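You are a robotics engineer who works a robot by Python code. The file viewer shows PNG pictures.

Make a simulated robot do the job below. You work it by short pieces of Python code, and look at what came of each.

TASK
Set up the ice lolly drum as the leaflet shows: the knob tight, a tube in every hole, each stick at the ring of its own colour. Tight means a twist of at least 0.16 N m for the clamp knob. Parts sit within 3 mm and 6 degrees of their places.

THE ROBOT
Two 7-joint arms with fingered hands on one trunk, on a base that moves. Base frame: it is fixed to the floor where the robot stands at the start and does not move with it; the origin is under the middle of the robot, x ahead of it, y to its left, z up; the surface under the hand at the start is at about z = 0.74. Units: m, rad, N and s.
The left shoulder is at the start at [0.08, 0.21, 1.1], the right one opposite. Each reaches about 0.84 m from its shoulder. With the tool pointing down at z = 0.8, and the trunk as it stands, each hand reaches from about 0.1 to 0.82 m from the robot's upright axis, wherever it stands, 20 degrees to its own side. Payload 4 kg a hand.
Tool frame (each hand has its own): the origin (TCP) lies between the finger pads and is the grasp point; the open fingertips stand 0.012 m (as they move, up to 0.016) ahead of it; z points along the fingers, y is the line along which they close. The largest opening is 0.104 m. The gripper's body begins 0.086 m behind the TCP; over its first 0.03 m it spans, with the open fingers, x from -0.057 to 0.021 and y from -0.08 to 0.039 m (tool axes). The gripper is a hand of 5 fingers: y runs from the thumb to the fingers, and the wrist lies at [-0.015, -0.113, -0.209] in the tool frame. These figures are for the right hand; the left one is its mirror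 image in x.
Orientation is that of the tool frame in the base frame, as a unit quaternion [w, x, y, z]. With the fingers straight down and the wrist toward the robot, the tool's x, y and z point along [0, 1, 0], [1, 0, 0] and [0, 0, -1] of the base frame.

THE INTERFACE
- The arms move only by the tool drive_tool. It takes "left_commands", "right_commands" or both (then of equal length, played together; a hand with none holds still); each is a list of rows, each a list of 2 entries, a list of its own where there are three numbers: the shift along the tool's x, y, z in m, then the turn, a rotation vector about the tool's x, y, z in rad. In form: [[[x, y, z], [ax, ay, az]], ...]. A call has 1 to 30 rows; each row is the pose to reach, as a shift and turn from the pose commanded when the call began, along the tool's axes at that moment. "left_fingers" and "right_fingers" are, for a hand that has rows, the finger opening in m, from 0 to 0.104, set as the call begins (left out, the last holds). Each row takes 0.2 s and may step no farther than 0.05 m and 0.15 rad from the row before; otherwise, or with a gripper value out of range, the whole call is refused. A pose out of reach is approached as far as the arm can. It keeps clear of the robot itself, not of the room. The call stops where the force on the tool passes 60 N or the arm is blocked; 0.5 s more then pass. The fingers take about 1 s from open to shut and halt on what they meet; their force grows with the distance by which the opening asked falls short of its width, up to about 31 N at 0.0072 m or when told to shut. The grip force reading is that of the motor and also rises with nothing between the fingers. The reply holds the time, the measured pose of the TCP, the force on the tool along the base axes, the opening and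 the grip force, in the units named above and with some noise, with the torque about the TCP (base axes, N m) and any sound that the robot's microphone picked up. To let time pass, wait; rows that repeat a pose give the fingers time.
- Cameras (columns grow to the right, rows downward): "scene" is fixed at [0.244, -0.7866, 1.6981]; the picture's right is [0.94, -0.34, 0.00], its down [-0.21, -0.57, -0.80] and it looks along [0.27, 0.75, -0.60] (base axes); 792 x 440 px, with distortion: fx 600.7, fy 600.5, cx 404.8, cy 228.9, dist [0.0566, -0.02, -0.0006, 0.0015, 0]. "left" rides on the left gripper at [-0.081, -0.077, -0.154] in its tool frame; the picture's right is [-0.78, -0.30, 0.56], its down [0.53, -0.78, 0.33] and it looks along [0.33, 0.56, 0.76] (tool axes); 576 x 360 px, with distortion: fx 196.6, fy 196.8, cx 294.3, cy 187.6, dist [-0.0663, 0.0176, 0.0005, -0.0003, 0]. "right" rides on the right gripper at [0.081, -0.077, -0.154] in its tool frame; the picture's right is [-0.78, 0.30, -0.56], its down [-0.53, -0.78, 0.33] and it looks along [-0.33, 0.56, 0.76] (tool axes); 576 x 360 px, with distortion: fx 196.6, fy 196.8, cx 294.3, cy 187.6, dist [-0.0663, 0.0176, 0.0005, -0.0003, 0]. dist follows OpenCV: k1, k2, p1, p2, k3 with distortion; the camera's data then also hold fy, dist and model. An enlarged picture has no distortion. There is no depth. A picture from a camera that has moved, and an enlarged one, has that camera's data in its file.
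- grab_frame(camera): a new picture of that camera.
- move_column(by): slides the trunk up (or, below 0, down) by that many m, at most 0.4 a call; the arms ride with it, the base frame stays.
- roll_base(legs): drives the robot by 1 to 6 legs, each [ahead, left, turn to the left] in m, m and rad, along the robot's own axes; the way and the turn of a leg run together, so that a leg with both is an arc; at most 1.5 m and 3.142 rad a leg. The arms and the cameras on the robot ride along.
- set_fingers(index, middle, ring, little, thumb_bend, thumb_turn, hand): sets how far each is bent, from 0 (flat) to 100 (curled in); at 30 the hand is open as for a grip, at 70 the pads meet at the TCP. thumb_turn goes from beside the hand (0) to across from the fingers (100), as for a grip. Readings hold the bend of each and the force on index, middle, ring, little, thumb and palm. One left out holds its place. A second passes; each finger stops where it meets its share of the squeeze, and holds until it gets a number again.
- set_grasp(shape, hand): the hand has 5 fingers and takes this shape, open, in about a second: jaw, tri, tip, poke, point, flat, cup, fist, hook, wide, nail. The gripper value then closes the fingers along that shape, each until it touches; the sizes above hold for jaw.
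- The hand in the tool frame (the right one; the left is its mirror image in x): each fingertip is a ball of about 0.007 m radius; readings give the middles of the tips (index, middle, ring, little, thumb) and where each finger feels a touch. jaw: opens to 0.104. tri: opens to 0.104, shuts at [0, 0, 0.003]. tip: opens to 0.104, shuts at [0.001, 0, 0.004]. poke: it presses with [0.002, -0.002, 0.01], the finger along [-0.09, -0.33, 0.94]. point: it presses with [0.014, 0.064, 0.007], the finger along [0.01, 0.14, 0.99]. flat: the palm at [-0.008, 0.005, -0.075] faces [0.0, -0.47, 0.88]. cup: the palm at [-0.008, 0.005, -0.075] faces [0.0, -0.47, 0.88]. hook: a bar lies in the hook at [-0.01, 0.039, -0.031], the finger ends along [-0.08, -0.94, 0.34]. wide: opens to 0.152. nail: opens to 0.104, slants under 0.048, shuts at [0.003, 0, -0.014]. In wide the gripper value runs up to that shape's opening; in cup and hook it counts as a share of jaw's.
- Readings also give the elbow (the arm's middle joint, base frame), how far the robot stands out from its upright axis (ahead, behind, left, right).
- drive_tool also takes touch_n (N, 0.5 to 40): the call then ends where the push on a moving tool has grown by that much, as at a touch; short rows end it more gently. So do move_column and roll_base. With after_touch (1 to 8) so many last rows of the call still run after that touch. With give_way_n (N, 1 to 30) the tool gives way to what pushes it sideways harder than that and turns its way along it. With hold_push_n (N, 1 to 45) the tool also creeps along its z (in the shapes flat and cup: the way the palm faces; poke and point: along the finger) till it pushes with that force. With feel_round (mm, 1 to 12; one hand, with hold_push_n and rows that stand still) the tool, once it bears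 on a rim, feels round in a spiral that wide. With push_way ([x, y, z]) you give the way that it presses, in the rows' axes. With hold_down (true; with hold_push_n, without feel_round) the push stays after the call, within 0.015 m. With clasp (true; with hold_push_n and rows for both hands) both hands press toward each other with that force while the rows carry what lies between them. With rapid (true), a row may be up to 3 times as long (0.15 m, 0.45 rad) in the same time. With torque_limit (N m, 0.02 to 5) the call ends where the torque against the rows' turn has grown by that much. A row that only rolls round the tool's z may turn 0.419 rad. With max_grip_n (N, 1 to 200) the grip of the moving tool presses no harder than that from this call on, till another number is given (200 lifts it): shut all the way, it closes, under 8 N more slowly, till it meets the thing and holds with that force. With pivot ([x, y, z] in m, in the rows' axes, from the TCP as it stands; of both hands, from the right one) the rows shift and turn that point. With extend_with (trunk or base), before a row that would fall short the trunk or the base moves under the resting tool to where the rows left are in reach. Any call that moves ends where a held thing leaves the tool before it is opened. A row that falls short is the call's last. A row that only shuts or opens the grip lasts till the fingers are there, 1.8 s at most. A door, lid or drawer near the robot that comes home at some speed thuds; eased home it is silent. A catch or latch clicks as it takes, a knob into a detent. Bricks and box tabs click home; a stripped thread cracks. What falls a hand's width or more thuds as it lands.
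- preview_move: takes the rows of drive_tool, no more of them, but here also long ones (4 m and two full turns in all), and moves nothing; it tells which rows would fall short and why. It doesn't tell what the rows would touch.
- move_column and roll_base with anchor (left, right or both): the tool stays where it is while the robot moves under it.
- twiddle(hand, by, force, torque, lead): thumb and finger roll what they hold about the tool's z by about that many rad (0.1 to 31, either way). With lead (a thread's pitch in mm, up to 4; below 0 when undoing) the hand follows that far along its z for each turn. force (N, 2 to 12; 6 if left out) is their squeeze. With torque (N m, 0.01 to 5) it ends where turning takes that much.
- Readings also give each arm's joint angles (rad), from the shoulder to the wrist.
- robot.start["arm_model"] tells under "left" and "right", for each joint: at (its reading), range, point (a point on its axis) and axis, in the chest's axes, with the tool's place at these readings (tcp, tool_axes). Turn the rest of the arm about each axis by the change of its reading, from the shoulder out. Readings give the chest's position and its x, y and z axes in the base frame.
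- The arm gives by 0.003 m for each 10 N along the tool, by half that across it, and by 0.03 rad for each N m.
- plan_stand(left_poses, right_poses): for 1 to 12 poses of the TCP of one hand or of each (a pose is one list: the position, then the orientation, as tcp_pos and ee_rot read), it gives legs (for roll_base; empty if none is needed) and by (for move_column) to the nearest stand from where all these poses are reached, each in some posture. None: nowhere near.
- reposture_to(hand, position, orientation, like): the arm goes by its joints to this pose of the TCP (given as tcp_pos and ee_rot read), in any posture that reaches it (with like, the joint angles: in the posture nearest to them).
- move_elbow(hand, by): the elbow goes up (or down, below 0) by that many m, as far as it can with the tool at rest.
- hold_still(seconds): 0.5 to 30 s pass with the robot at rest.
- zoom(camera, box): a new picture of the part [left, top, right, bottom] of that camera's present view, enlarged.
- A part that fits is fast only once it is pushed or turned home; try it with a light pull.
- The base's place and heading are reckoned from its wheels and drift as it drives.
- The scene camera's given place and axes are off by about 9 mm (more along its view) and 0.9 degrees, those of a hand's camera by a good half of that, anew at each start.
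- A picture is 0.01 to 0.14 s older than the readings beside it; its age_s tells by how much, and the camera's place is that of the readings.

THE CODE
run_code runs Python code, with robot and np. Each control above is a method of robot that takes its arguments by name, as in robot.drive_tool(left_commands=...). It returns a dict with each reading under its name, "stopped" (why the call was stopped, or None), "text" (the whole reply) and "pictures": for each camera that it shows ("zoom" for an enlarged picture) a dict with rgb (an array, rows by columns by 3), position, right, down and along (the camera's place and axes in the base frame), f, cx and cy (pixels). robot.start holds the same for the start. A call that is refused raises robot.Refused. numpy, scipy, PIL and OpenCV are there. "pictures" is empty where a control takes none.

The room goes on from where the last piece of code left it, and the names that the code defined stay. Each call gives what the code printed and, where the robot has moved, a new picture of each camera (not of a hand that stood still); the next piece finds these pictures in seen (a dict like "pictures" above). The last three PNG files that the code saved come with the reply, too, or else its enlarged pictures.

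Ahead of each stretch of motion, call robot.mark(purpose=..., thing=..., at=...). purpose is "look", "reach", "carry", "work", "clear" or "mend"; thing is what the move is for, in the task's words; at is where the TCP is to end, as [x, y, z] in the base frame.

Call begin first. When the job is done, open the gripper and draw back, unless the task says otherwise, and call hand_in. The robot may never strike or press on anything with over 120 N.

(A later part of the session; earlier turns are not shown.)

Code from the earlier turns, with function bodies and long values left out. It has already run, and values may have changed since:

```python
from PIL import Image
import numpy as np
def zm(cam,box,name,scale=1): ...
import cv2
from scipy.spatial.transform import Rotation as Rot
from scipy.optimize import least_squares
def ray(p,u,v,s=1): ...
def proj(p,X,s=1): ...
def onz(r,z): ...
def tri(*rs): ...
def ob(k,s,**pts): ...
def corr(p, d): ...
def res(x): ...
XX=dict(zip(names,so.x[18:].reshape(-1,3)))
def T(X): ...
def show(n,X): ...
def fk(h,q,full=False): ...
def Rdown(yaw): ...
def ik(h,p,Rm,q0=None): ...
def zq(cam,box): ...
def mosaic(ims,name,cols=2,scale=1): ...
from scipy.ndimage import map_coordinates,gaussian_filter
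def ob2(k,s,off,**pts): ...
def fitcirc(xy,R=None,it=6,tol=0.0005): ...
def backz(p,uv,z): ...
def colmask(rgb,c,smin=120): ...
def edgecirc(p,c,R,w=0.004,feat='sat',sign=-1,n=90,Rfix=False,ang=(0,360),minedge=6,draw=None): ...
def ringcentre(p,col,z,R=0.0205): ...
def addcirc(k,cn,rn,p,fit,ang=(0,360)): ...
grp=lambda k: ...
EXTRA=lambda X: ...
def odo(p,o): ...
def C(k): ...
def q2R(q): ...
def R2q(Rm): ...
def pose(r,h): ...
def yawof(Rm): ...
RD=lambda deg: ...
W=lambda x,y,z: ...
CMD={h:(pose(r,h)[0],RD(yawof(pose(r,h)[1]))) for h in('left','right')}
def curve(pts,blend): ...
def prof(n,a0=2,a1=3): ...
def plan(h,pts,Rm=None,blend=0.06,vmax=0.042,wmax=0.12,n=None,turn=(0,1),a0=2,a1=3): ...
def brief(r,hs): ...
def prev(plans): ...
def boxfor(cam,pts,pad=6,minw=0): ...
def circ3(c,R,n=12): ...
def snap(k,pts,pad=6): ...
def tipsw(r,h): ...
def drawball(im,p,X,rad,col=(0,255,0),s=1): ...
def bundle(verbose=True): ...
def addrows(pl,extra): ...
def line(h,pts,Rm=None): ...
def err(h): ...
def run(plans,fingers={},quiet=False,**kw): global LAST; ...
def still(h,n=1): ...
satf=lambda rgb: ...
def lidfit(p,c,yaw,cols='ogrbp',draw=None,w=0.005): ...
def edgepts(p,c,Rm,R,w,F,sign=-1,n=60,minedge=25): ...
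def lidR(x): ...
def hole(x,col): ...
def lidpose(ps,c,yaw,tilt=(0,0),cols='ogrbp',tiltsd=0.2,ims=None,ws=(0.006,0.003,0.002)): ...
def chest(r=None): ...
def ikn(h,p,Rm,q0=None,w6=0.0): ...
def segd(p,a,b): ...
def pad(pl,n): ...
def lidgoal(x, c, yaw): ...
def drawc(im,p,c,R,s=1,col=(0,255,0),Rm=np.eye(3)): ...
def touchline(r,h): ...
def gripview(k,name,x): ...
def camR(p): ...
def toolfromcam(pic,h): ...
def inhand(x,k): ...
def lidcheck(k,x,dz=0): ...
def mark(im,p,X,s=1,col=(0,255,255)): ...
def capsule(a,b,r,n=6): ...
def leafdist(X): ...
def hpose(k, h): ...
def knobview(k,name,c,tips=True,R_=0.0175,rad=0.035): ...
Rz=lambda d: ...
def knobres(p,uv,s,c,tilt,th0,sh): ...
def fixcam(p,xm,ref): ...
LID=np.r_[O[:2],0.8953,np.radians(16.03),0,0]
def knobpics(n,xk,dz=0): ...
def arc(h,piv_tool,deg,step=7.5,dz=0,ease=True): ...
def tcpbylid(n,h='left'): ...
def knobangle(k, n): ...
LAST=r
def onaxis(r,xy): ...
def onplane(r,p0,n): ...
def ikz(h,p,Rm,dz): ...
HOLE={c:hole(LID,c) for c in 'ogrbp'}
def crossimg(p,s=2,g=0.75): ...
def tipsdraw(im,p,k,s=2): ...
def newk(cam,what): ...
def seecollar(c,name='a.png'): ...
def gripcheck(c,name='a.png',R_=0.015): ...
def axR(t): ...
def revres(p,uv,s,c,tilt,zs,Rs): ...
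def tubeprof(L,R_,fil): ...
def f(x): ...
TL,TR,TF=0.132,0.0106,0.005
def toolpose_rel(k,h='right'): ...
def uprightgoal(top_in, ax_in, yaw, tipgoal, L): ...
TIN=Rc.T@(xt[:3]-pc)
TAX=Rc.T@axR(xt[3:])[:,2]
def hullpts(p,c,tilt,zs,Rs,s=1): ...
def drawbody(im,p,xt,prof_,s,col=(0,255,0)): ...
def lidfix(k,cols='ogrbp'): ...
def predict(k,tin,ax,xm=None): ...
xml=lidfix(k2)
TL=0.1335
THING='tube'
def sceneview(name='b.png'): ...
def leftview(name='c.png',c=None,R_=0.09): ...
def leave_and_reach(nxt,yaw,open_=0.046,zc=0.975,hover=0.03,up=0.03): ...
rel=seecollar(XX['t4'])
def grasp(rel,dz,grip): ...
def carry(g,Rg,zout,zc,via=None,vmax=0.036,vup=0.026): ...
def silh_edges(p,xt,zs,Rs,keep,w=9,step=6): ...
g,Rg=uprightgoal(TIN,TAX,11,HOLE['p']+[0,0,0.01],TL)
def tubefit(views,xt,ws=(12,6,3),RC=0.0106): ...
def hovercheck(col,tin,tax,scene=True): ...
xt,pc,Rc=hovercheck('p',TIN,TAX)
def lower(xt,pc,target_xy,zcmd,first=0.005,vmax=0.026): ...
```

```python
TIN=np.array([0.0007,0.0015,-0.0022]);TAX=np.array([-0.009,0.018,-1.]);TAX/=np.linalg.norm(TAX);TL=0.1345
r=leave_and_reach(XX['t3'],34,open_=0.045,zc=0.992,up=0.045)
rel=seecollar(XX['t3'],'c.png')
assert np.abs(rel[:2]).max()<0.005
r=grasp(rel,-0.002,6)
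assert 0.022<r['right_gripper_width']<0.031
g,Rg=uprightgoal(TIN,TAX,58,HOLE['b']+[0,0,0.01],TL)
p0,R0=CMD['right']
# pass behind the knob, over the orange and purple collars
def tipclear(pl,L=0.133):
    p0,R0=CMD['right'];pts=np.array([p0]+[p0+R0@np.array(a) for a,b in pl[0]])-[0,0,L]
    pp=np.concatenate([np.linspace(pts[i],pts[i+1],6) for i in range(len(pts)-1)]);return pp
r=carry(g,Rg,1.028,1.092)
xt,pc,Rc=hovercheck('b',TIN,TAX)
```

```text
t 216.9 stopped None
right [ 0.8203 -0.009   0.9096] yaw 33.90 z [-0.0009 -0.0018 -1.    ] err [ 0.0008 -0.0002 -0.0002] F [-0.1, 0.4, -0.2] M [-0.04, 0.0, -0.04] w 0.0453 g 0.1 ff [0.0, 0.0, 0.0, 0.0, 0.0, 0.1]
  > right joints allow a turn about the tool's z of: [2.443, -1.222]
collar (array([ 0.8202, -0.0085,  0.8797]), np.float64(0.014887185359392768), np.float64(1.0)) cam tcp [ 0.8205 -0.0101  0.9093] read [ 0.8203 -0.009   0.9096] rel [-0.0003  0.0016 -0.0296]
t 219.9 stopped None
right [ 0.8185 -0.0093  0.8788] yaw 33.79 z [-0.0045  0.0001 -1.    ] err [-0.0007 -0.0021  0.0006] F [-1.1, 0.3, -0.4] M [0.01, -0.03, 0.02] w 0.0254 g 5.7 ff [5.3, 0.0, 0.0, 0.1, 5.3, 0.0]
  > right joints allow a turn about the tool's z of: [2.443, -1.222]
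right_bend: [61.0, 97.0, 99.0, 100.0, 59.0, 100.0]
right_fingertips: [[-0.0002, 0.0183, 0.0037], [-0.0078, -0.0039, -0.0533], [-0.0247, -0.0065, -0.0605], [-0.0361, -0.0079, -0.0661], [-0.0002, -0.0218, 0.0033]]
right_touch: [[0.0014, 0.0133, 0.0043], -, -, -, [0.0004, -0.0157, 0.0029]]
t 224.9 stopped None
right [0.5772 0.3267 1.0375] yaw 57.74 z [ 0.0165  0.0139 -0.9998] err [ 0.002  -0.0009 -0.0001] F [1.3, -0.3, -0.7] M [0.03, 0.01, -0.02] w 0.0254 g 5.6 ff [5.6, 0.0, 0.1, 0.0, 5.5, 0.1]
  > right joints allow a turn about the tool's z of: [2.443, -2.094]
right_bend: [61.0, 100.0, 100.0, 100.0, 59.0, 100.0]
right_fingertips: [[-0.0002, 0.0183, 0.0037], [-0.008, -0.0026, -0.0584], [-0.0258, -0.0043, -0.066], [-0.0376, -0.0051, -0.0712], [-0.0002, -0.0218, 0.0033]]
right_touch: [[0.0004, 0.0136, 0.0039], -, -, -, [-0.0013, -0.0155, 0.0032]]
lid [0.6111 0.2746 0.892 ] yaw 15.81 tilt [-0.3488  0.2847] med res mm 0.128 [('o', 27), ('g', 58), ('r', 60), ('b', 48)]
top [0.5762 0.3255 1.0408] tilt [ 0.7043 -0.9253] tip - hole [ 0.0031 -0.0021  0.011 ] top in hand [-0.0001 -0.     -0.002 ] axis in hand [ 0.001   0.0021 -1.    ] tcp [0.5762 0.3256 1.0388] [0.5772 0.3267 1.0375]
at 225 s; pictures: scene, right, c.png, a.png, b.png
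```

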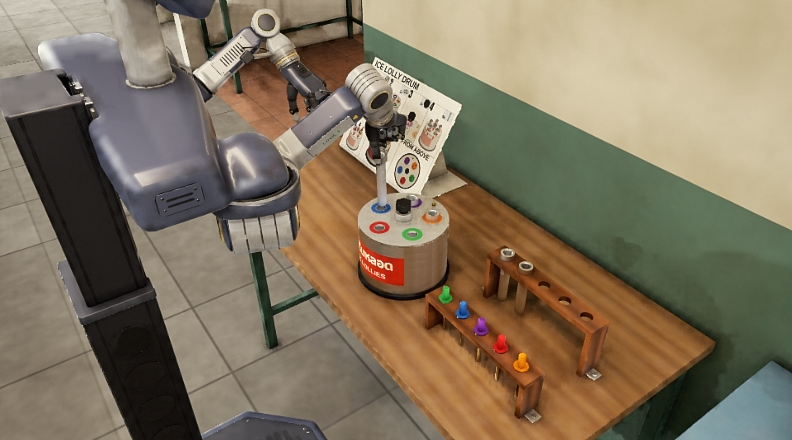

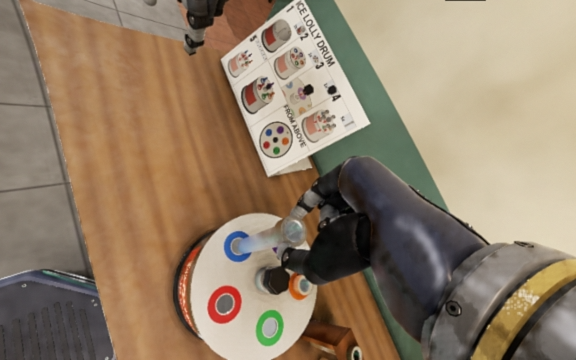

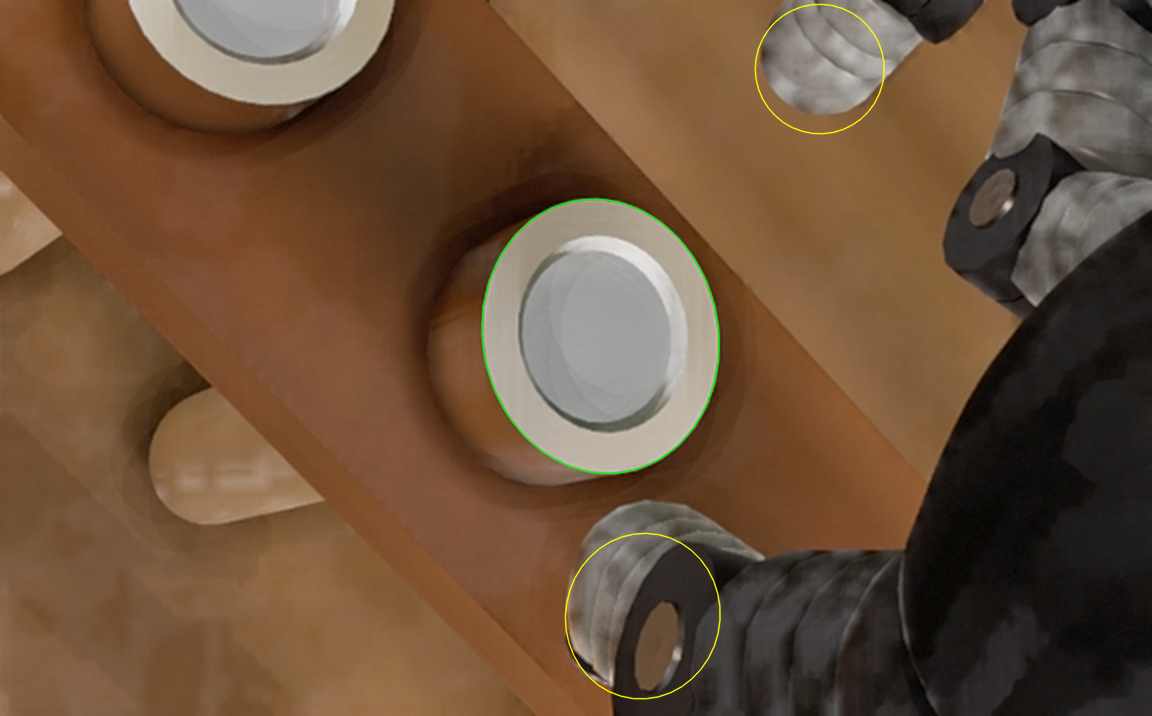

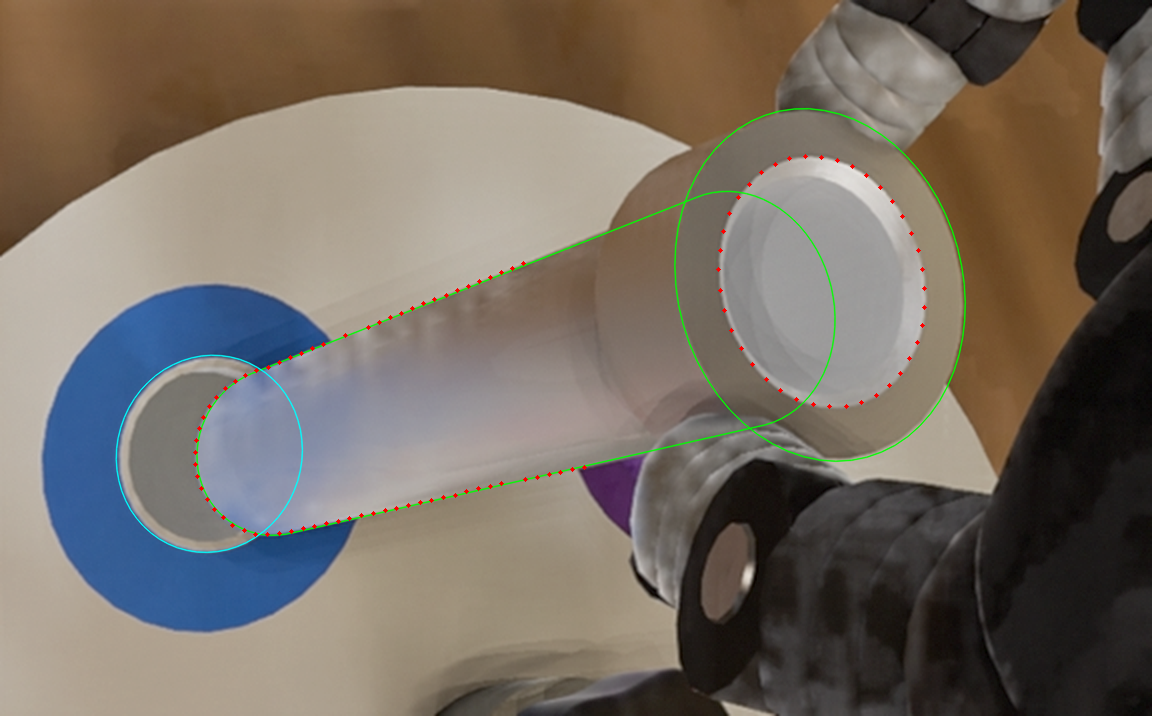

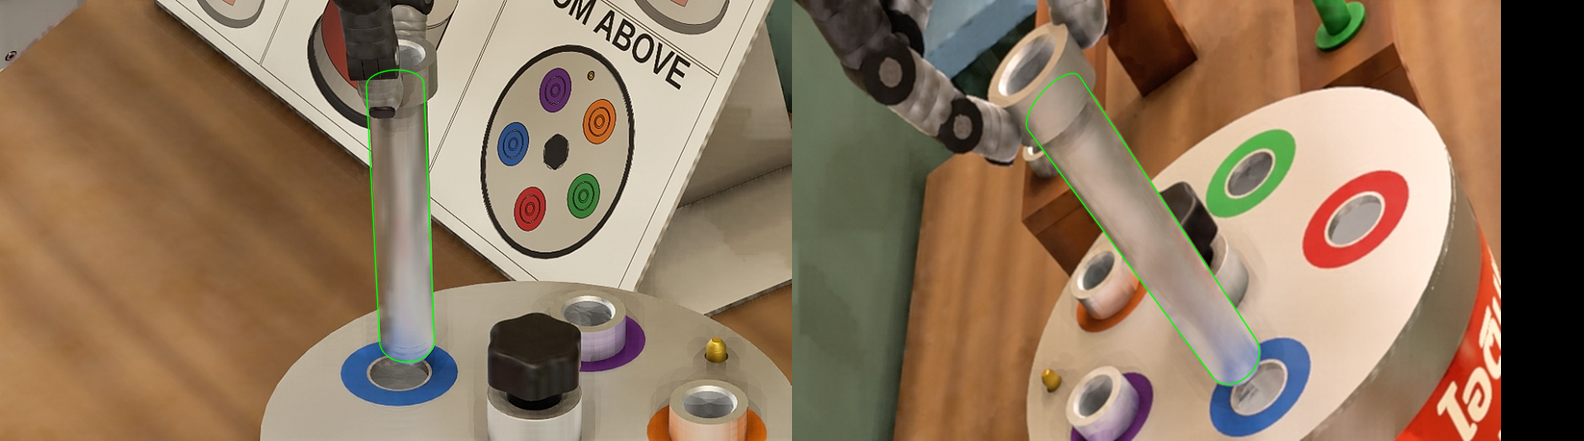

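```python
r=lower(xt,pc,HOLE['b'],0.9066)
sceneview();leftview(c=HOLE['b']+[0,0,0.02],R_=0.05);
TIN=np.array([0.0004,0.001,-0.0021]);TAX=np.array([-0.003,0.007,-1.]);TAX/=np.linalg.norm(TAX)
# can the red hole be served with the hand turned away from the knob?
p0,R0=CMD['right']
for yw in(-16,-20):
  for z in(1.04,0.906):
    Rm=RD(yw);rows=[[[0,0,-0.1],[0,0,0]],[[float(a) for a in R0.T@(np.r_[HOLE['r'][:2],1.04]-p0)],[float(a) for a in Rot.from_matrix(R0.T@Rm).as_rotvec()]],[[float(a) for a in R0.T@(np.r_[HOLE['r'][:2],z]-p0)],[float(a) for a in Rot.from_matrix(R0.T@Rm).as_rotvec()]]]
    print(yw,z,robot.preview_move(right_commands=rows)['text'].split('\n')[:-1])
```

```text
t 227.2 stopped None
right [0.5759 0.3312 0.9079] yaw 57.73 z [ 0.0006  0.0019 -1.    ] err [ 0.0017 -0.0001  0.0013] F [0.3, 0.6, -0.6] M [-0.01, 0.02, 0.01] w 0.0254 g 6.0 ff [5.5, 0.0, 0.0, 0.0, 5.5, 0.0]
  > right joints allow a turn about the tool's z of: [2.618, -2.269]
right_bend: [61.0, 100.0, 100.0, 100.0, 59.0, 100.0]
right_fingertips: [[-0.0002, 0.0183, 0.0037], [-0.008, -0.0026, -0.0584], [-0.0258, -0.0043, -0.066], [-0.0376, -0.0051, -0.0712], [-0.0002, -0.0218, 0.0033]]
right_touch: [[0.0012, 0.0137, 0.0039], -, -, -, [-0.0013, -0.0161, 0.003]]
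-16 1.04 ['every row is in reach']
-16 0.906 ['every row is in reach']
-20 1.04 ['every row is in reach']
-20 0.906 ['every row is in reach']
at 228 s; pictures: scene, right, b.png, c.png
```

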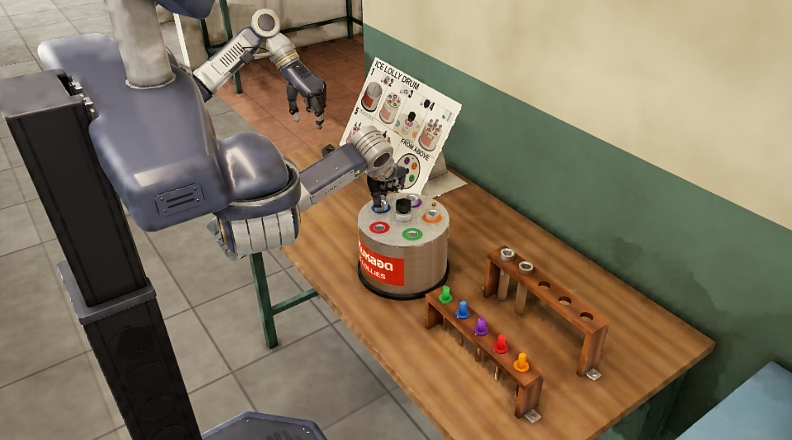

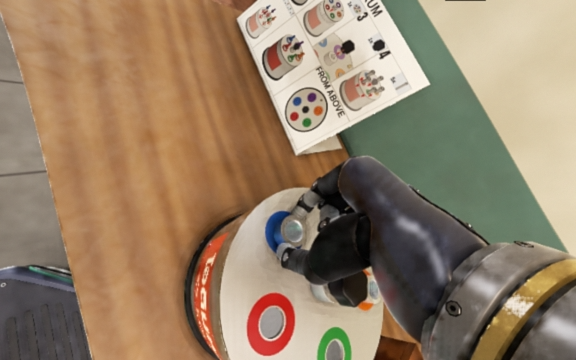

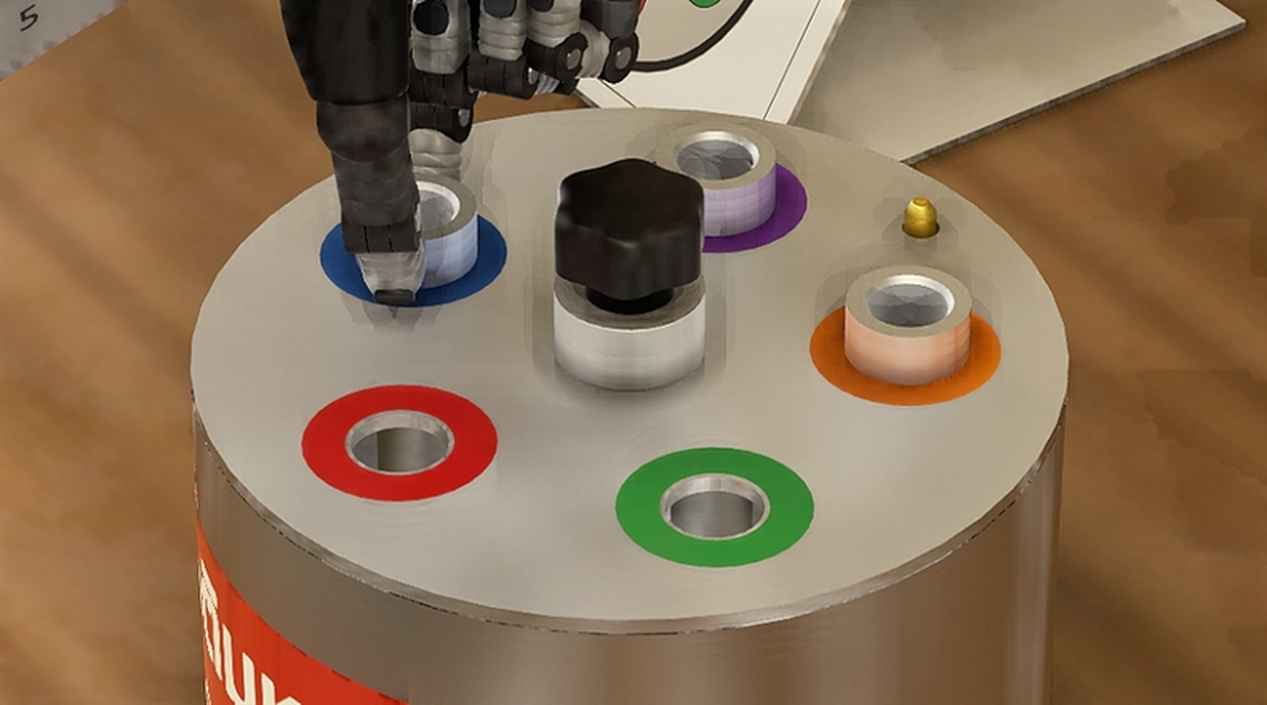

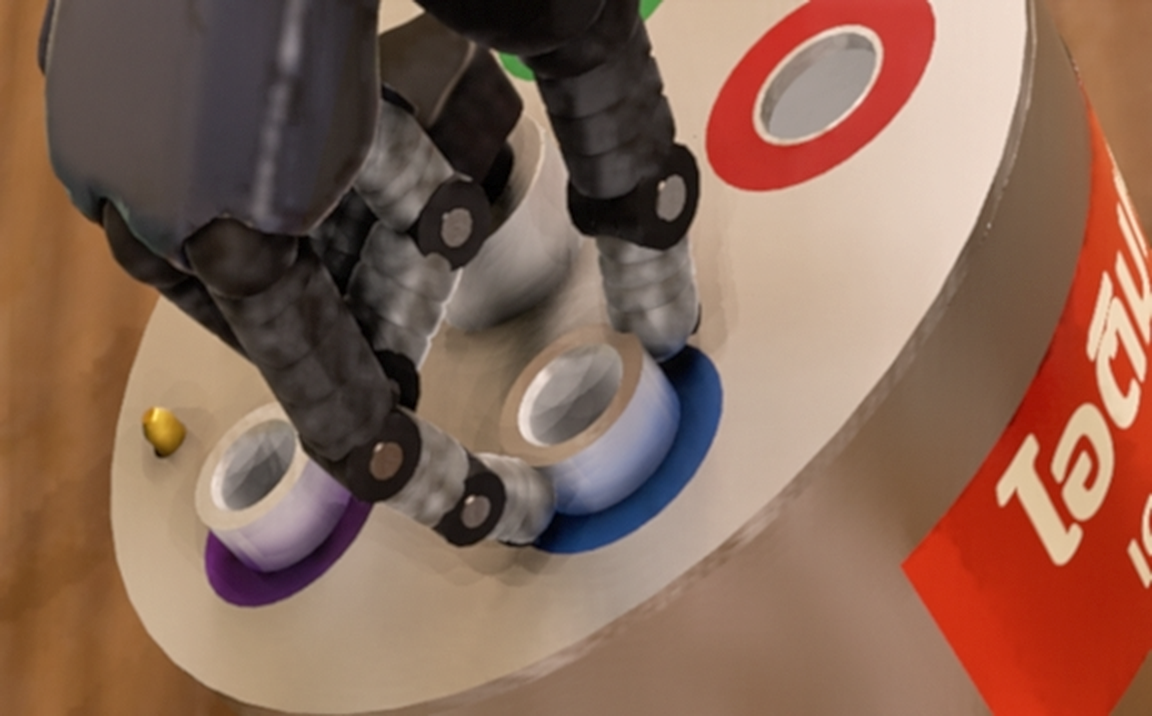

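```python
print(LAST['text'])
ps=sceneview('b.png');p=leftview('c.png',c=HOLE['b']+[0,0,0.005],R_=0.035)
```

```text
t: 227.2
left_tcp_pos: [0.467, 0.5788, 1.0175]
left_ee_rot: [0.001, 0.947, 0.323, 0.003]
left_contact_force: [-0.3, -0.3, -0.5]
left_moment: [-0.01, -0.02, -0.01]
left_gripper_width: 0.0561
left_gripper_force: 0.0
left_shape: tip
left_bend: [48.0, 93.0, 95.0, 96.0, 48.0, 100.0]
left_finger forces: [0.0, 0.1, 0.0, 0.1, 0.0, 0.1]
left_fingertips: [[-0.0002, 0.0349, 0.0035], [0.009, -0.0037, -0.0467], [0.0249, -0.007, -0.056], [0.0371, -0.0082, -0.0624], [0.0004, -0.0365, 0.0025]]
left_joint angles: [1.243, 1.15, -0.951, 1.497, 1.648, -1.785, -0.99]
left_elbow: [0.1573, 0.6158, 1.0696]
right_tcp_pos: [0.5759, 0.3312, 0.9079]
right_ee_rot: [0.0, 0.278, 0.961, 0.001]
right_contact_force: [0.3, 0.6, -0.6]
right_moment: [-0.01, 0.02, 0.01]
right_gripper_width: 0.0254
right_gripper_force: 6.0
right_shape: tip
right_bend: [61.0, 100.0, 100.0, 100.0, 59.0, 100.0]
right_finger forces: [5.5, 0.0, 0.0, 0.0, 5.5, 0.0]
right_fingertips: [[-0.0002, 0.0183, 0.0037], [-0.008, -0.0026, -0.0584], [-0.0258, -0.0043, -0.066], [-0.0376, -0.0051, -0.0712], [-0.0002, -0.0218, 0.0033]]
right_touch: [[0.0012, 0.0137, 0.0039], -, -, -, [-0.0013, -0.0161, 0.003]]
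right_joint angles: [-1.33, 0.92, 1.213, 1.604, -0.45, -1.396, -0.749]
right_elbow: [0.2452, 0.1727, 1.0163]
right joints allow a turn about the tool's z of: [2.618, -2.269]
trunk travel left (down, up): [-0.578, 0.262]
robot x, y, heading: [0.1439, 0.1219, 0.275]
stands out: [0.535, 0.27, 0.534, 0.293]
chest position: [0.1421, 0.1239, 1.2025]
chest axes: [[0.9623, 0.272, -0.0021], [-0.272, 0.9623, -0.0019], [0.0015, 0.0024, 1.0]]
at 228 s; pictures: b.png, c.png
```

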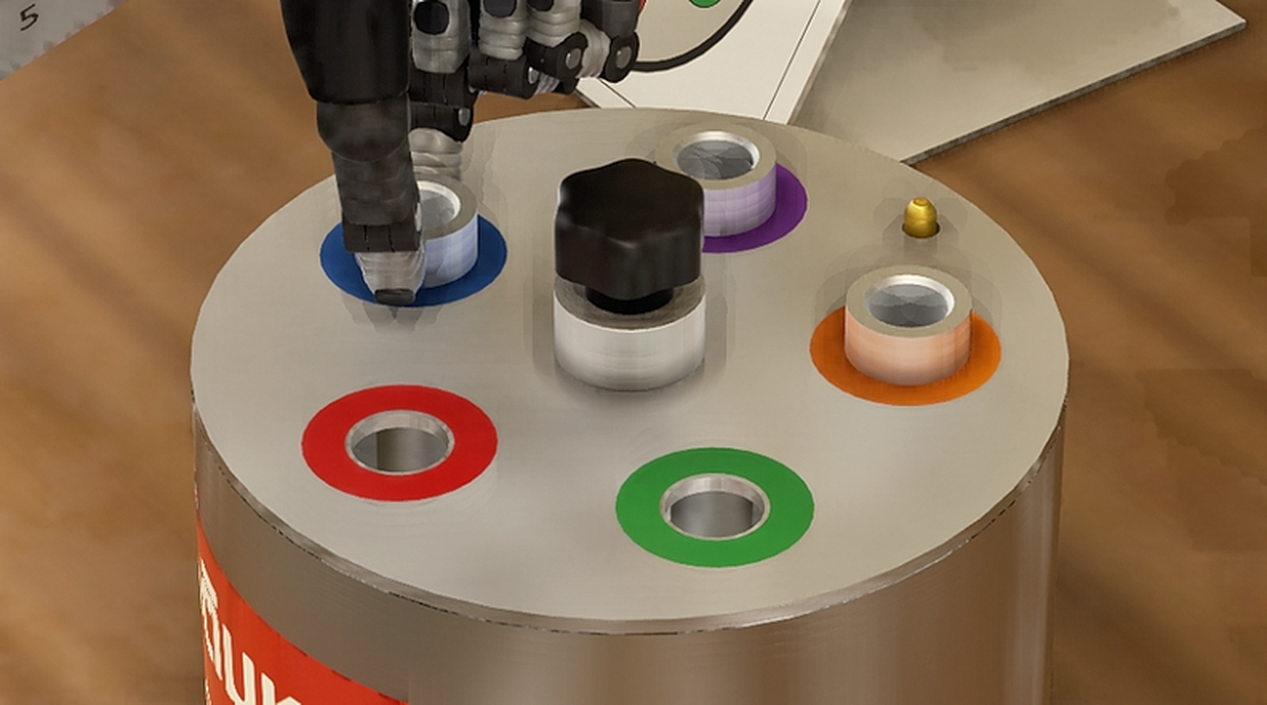

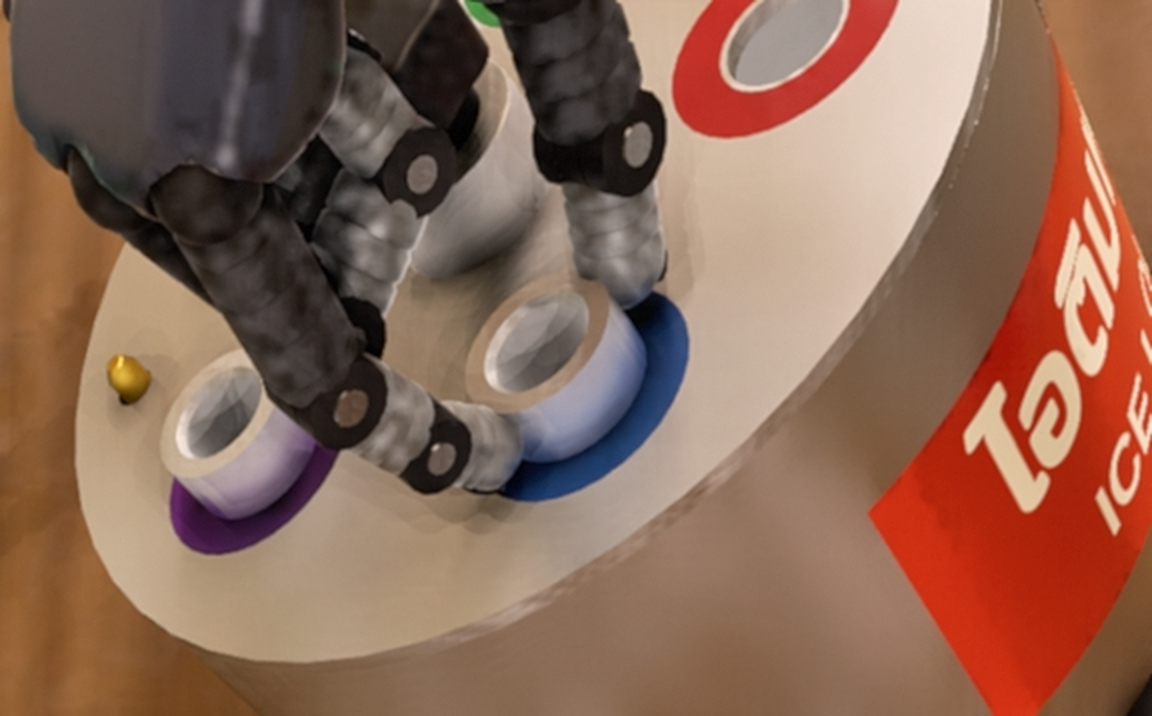

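```python
print(TIN,TAX,TL)
p0,R0=CMD['right']
for yw in (0,8,16):
    pl=plan('right',[np.r_[p0[:2],0.992],np.r_[XX['t2'][:2],0.972],XX['t2']+[0,0,0.03]],RD(yw),blend=[0.04,0.06],vmax=0.042,turn=(0.15,0.9),a0=2,a1=4)
    print(yw,len(pl[0]),robot.preview_move(right_commands=pl[0])['text'].split('\n')[0])
r=leave_and_reach(XX['t2'],8,open_=0.045,zc=0.992,up=0.045)
if r is not None:
    rel=seecollar(XX['t2'],'c.png');ps=sceneview('b.png')
```

```text
[ 0.0004  0.001  -0.0021] [-0.003  0.007 -1.   ] 0.1345
0 15 every row is in reach
8 15 every row is in reach
16 15 every row is in reach
t 232.7 stopped None
right [0.8047 0.0413 0.9096] yaw 7.70 z [-0.0026 -0.003  -1.    ] err [ 0.0004 -0.0021 -0.0002] F [-0.4, 0.7, -0.5] M [0.0, 0.02, -0.04] w 0.043 g 0.0 ff [0.0, 0.1, 0.0, 0.1, 0.0, 0.1]
  > right joints allow a turn about the tool's z of: [1.92, -1.745]
collar (array([0.8046, 0.0436, 0.8805]), np.float64(0.014966582888771765), np.float64(1.0)) cam tcp [0.8043 0.041  0.9109] read [0.8047 0.0413 0.9096] rel [ 0.0003  0.0026 -0.0304]
at 233 s; pictures: scene, right, c.png, b.png
```

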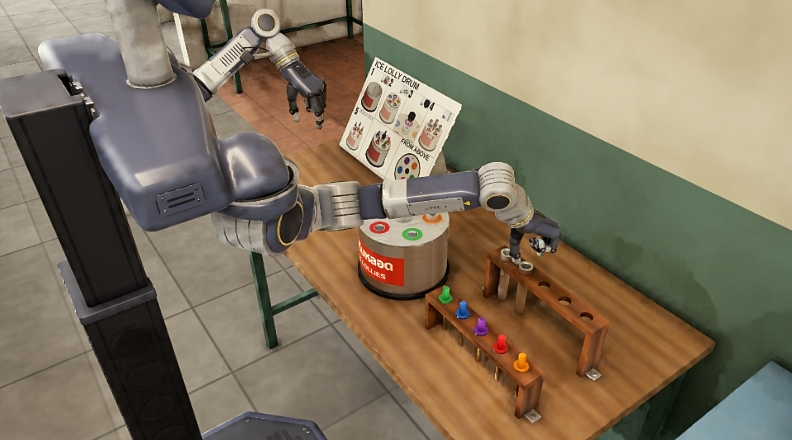

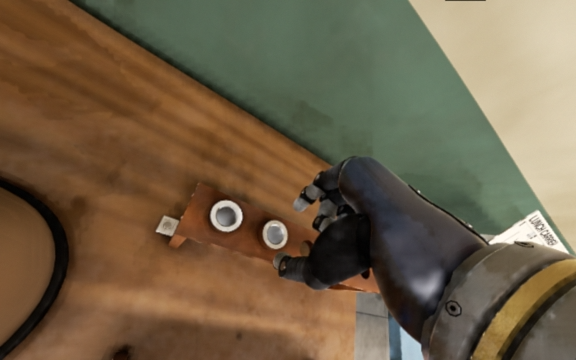

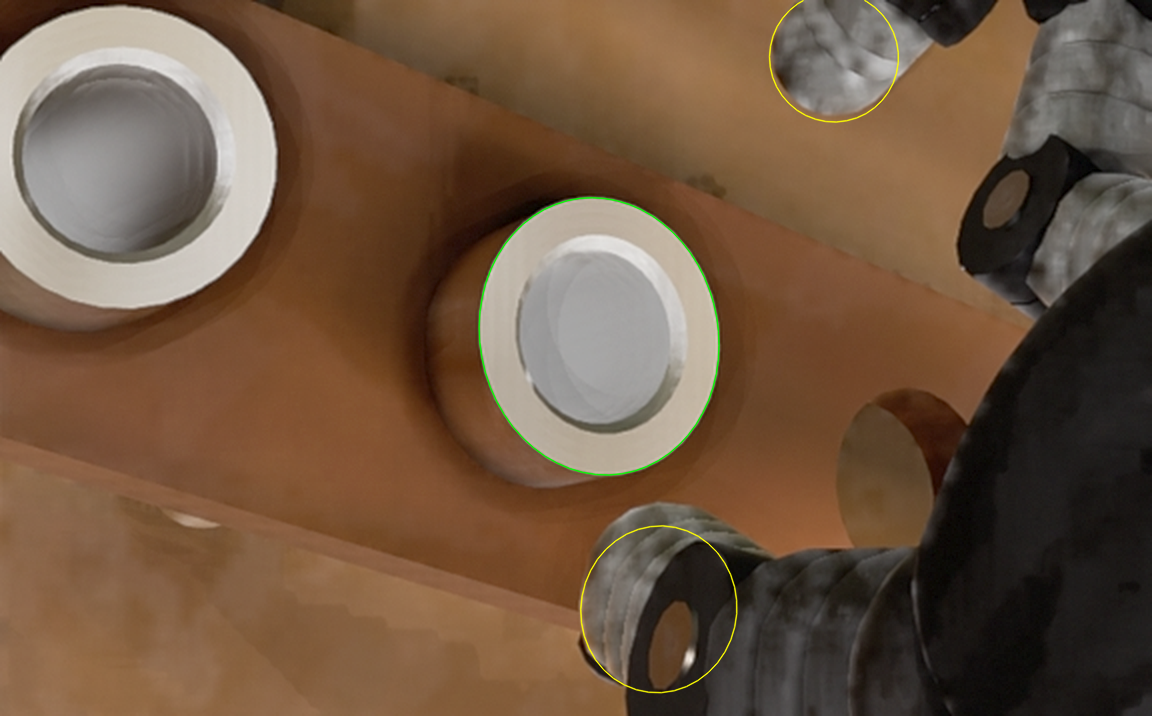

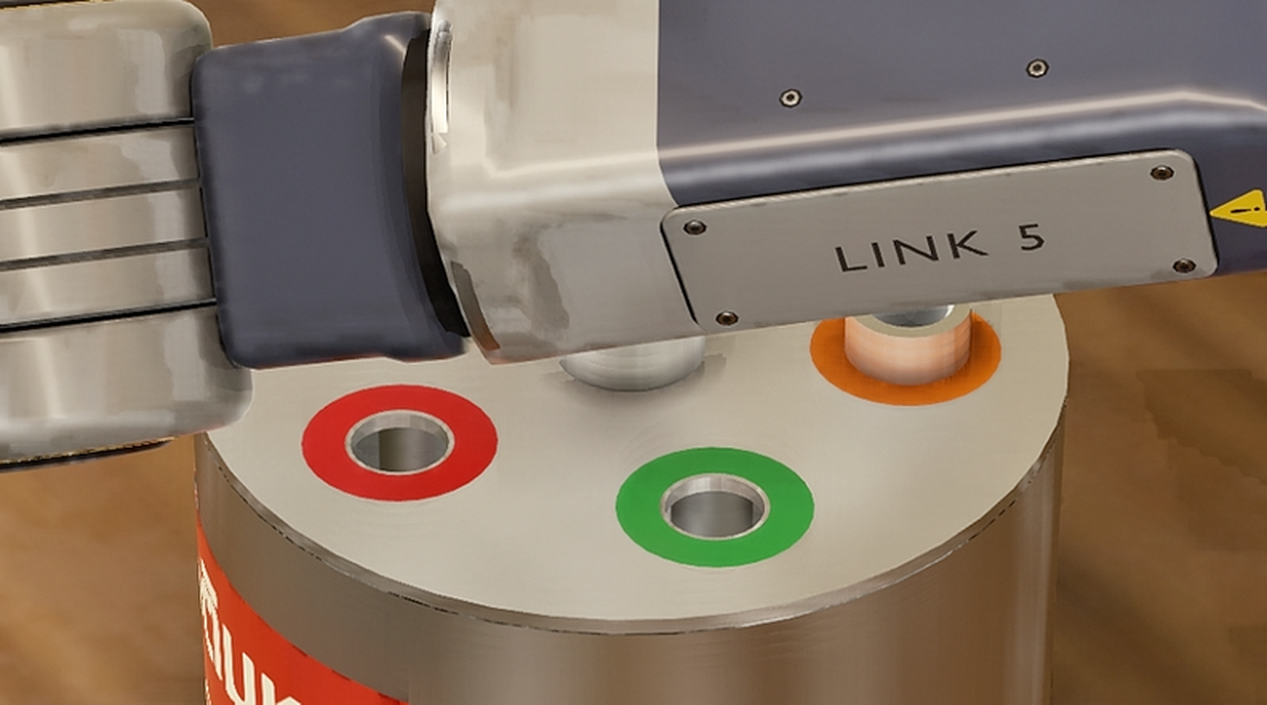

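```python
r=grasp(rel,-0.002,6)
if 0.023<r['right_gripper_width']<0.029:
    g,Rg=uprightgoal(TIN,TAX,-19,HOLE['r']+[0,0,0.01],TL);print(g)
    r=carry(g,Rg,1.028,1.066)
    if r is not None and not r['stopped']:
        xt,pc,Rc=hovercheck('r',TIN,TAX)
```

```text
t 235.2 stopped None
right [0.8055 0.0444 0.8776] yaw 7.70 z [-0.0013 -0.0015 -1.    ] err [ 0.0008 -0.0015  0.0002] F [0.5, 0.6, 1.6] M [0.01, -0.07, -0.02] w 0.0238 g 1.3 ff [3.4, 0.0, 0.1, 0.0, 1.1, 0.0]
  > right joints allow a turn about the tool's z of: [1.92, -1.745]
right_bend: [58.0, 93.0, 95.0, 96.0, 60.0, 100.0]
right_fingertips: [[0.0003, 0.0209, 0.0048], [-0.0089, -0.0039, -0.0474], [-0.0251, -0.0075, -0.0558], [-0.0362, -0.0069, -0.0628], [0.0002, -0.0207, 0.003]]
right_touch: [[0.002, 0.0199, 0.0093], -, -, -, [0.0001, -0.0153, 0.0031]]
[0.5477 0.2562 1.0377]
t 239.6 stopped None
right [0.5496 0.2554 1.0377] yaw -18.80 z [ 0.0019 -0.006  -1.    ] err [ 0.0019 -0.0008  0.    ] F [-0.1, -0.9, 0.2] M [0.03, 0.04, 0.03] w 0.0231 g 6.5 ff [6.1, 0.1, 0.1, 0.1, 6.1, 0.0]
  > right joints allow a turn about the tool's z of: [1.222, -2.443]
right_bend: [59.0, 100.0, 100.0, 100.0, 61.0, 100.0]
right_fingertips: [[-0.0004, 0.02, 0.0047], [-0.0087, -0.0021, -0.0589], [-0.0247, -0.0047, -0.0649], [-0.037, -0.0061, -0.0701], [-0.0002, -0.0198, 0.0026]]
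right_touch: [[0.0005, 0.0152, 0.0045], -, -, -, [0.0, -0.0142, 0.0033]]
lid [0.6137 0.2745 0.8933] yaw 15.84 tilt [0.0083 0.0033] med res mm 0.087 [('o', 46), ('g', 48), ('r', 48), ('b', 60), ('p', 47)]
top [0.5486 0.257  1.0411] tilt [-0.8502  0.5378] tip - hole [-0.0015 -0.0012  0.0113] top in hand [ 0.0016  0.0002 -0.002 ] axis in hand [ 0.0102  0.0089 -0.9999] tcp [0.5479 0.2555 1.0392] [0.5496 0.2554 1.0377]
at 240 s; pictures: scene, right, a.png, b.png
```

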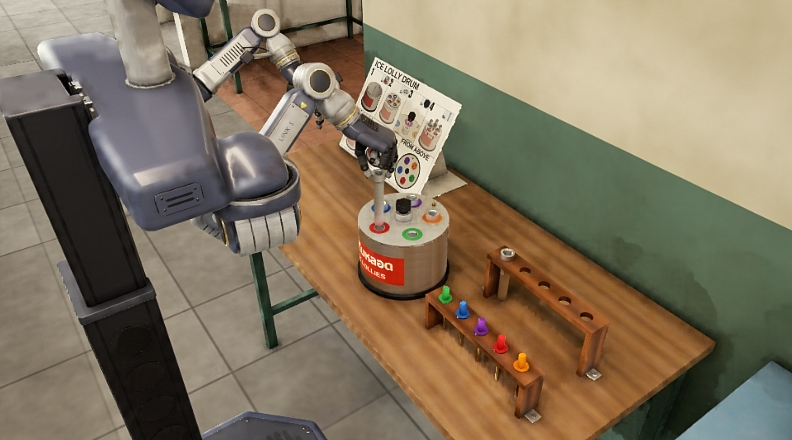

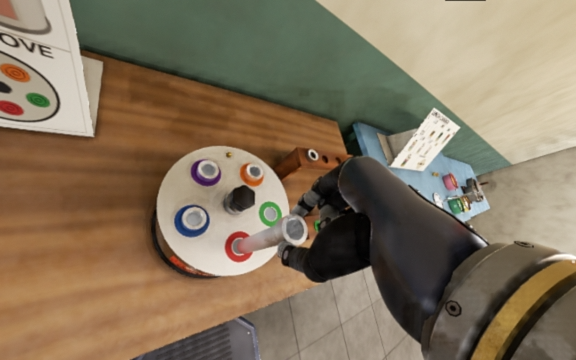

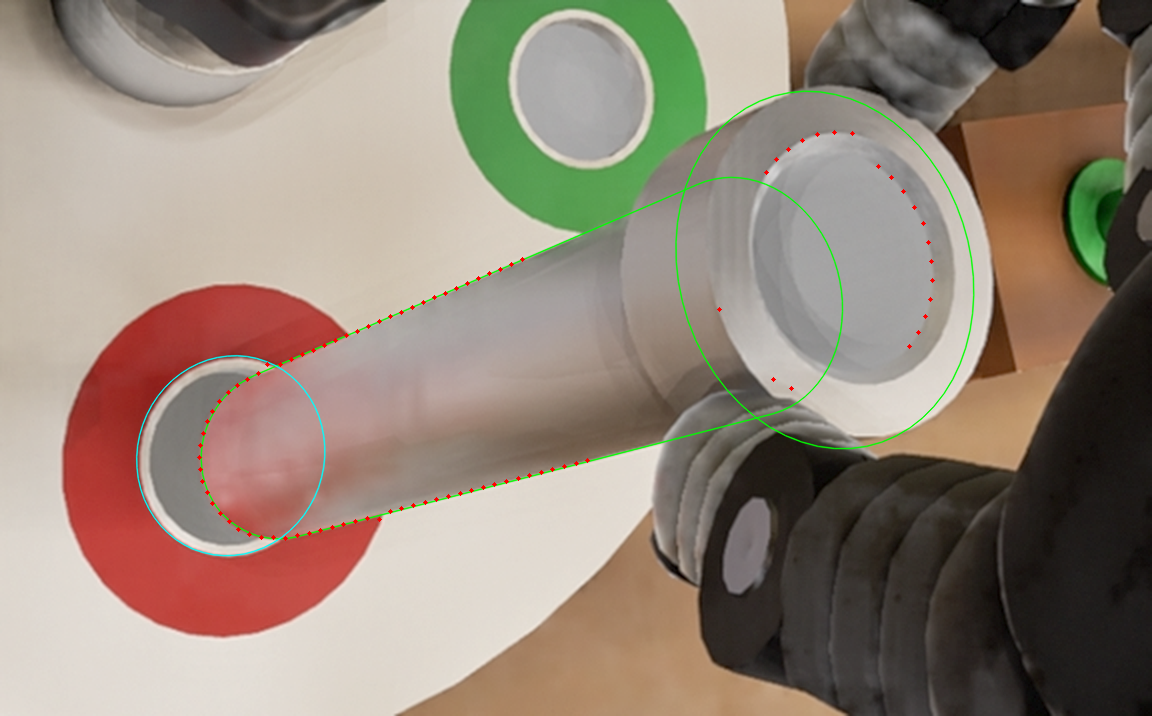

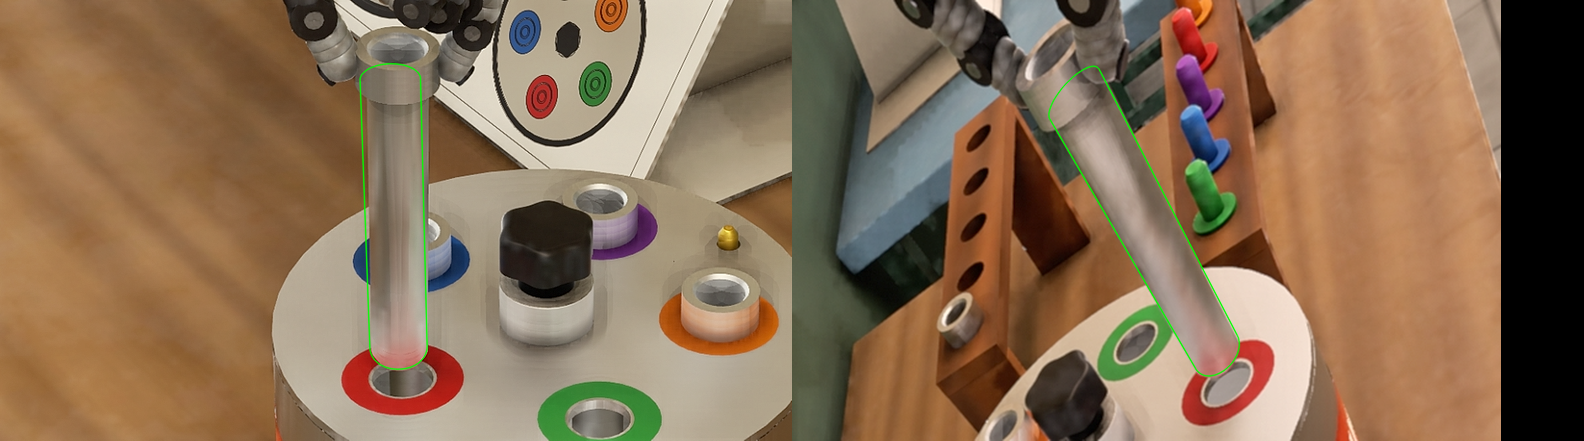

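```python
k=newk('r','ins');xm=lidfix(k);pr_=pose(LAST,'right')[0]
p=fixcam(snap(k,[pr_+[0,0,0.012],pr_-[0,0,0.145]],20),xm,LID)
ks=newk('s','ins');ps=snap(ks,[xt[:3]+[0,0,0.01],HOLE['r']-[0,0,0.02]],3)
kl=newk('l','ins');pL=fixcam(snap(kl,[xt[:3],HOLE['r']-[0,0,0.01]],8),xml,LID)
x0,pc,Rc=predict(k,np.array([-0.0008,0.0005,-0.0025]),TAX,xm)
x,E,et=tubefit([p,ps],x0,ws=(7,4,3))
tip=x[:3]-axR(x[3:])[:,2]*TL;print('top',x[:3],'tilt',np.degrees(x[3:]),'tip - hole',tip-HOLE['r'],'top in hand',Rc.T@(x[:3]-pc),'axis in hand',Rc.T@axR(x[3:])[:,2],'tcp',pc,pr_)
def show(x):
    im=crossimg(p);drawbody(im,p,x,tubeprof(TL,TR,TF),2);drawc(im,p,x[:3],0.015,2,Rm=axR(x[3:]));drawc(im,p,HOLE['r'],0.013,2,col=(0,255,255))
    for u,v in np.r_[E[0],et]:cv2.circle(im,(int(u*2+.5),int(v*2+.5)),2,(255,0,0),-1)
    Image.fromarray(im).save('a.png')
    im=crossimg(ps,1.6,0.85);drawbody(im,ps,x,tubeprof(TL,TR,TF),1.6);drawc(im,ps,x[:3],0.015,1.6,Rm=axR(x[3:]));Image.fromarray(im).save('b.png')
    im2=crossimg(pL,2,0.85);drawbody(im2,pL,x,tubeprof(TL,TR,TF),2);drawc(im2,pL,x[:3],0.015,2,Rm=axR(x[3:]));Image.fromarray(im2).save('c.png')
show(x)
```

```text
lid [0.6137 0.2745 0.8933] yaw 15.83 tilt [0.0054 0.0047] med res mm 0.080 [('o', 46), ('g', 48), ('r', 48), ('b', 60), ('p', 47)]
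top [0.5485 0.2574 1.0415] tilt [-0.9484  0.5068] tip - hole [-0.0015 -0.0011  0.0118] top in hand [ 0.0019 -0.     -0.0024] axis in hand [ 0.0116  0.0078 -0.9999] tcp [0.5479 0.2555 1.0392] [0.5496 0.2554 1.0377]
at 240 s; pictures: a.png, b.png, c.png
```

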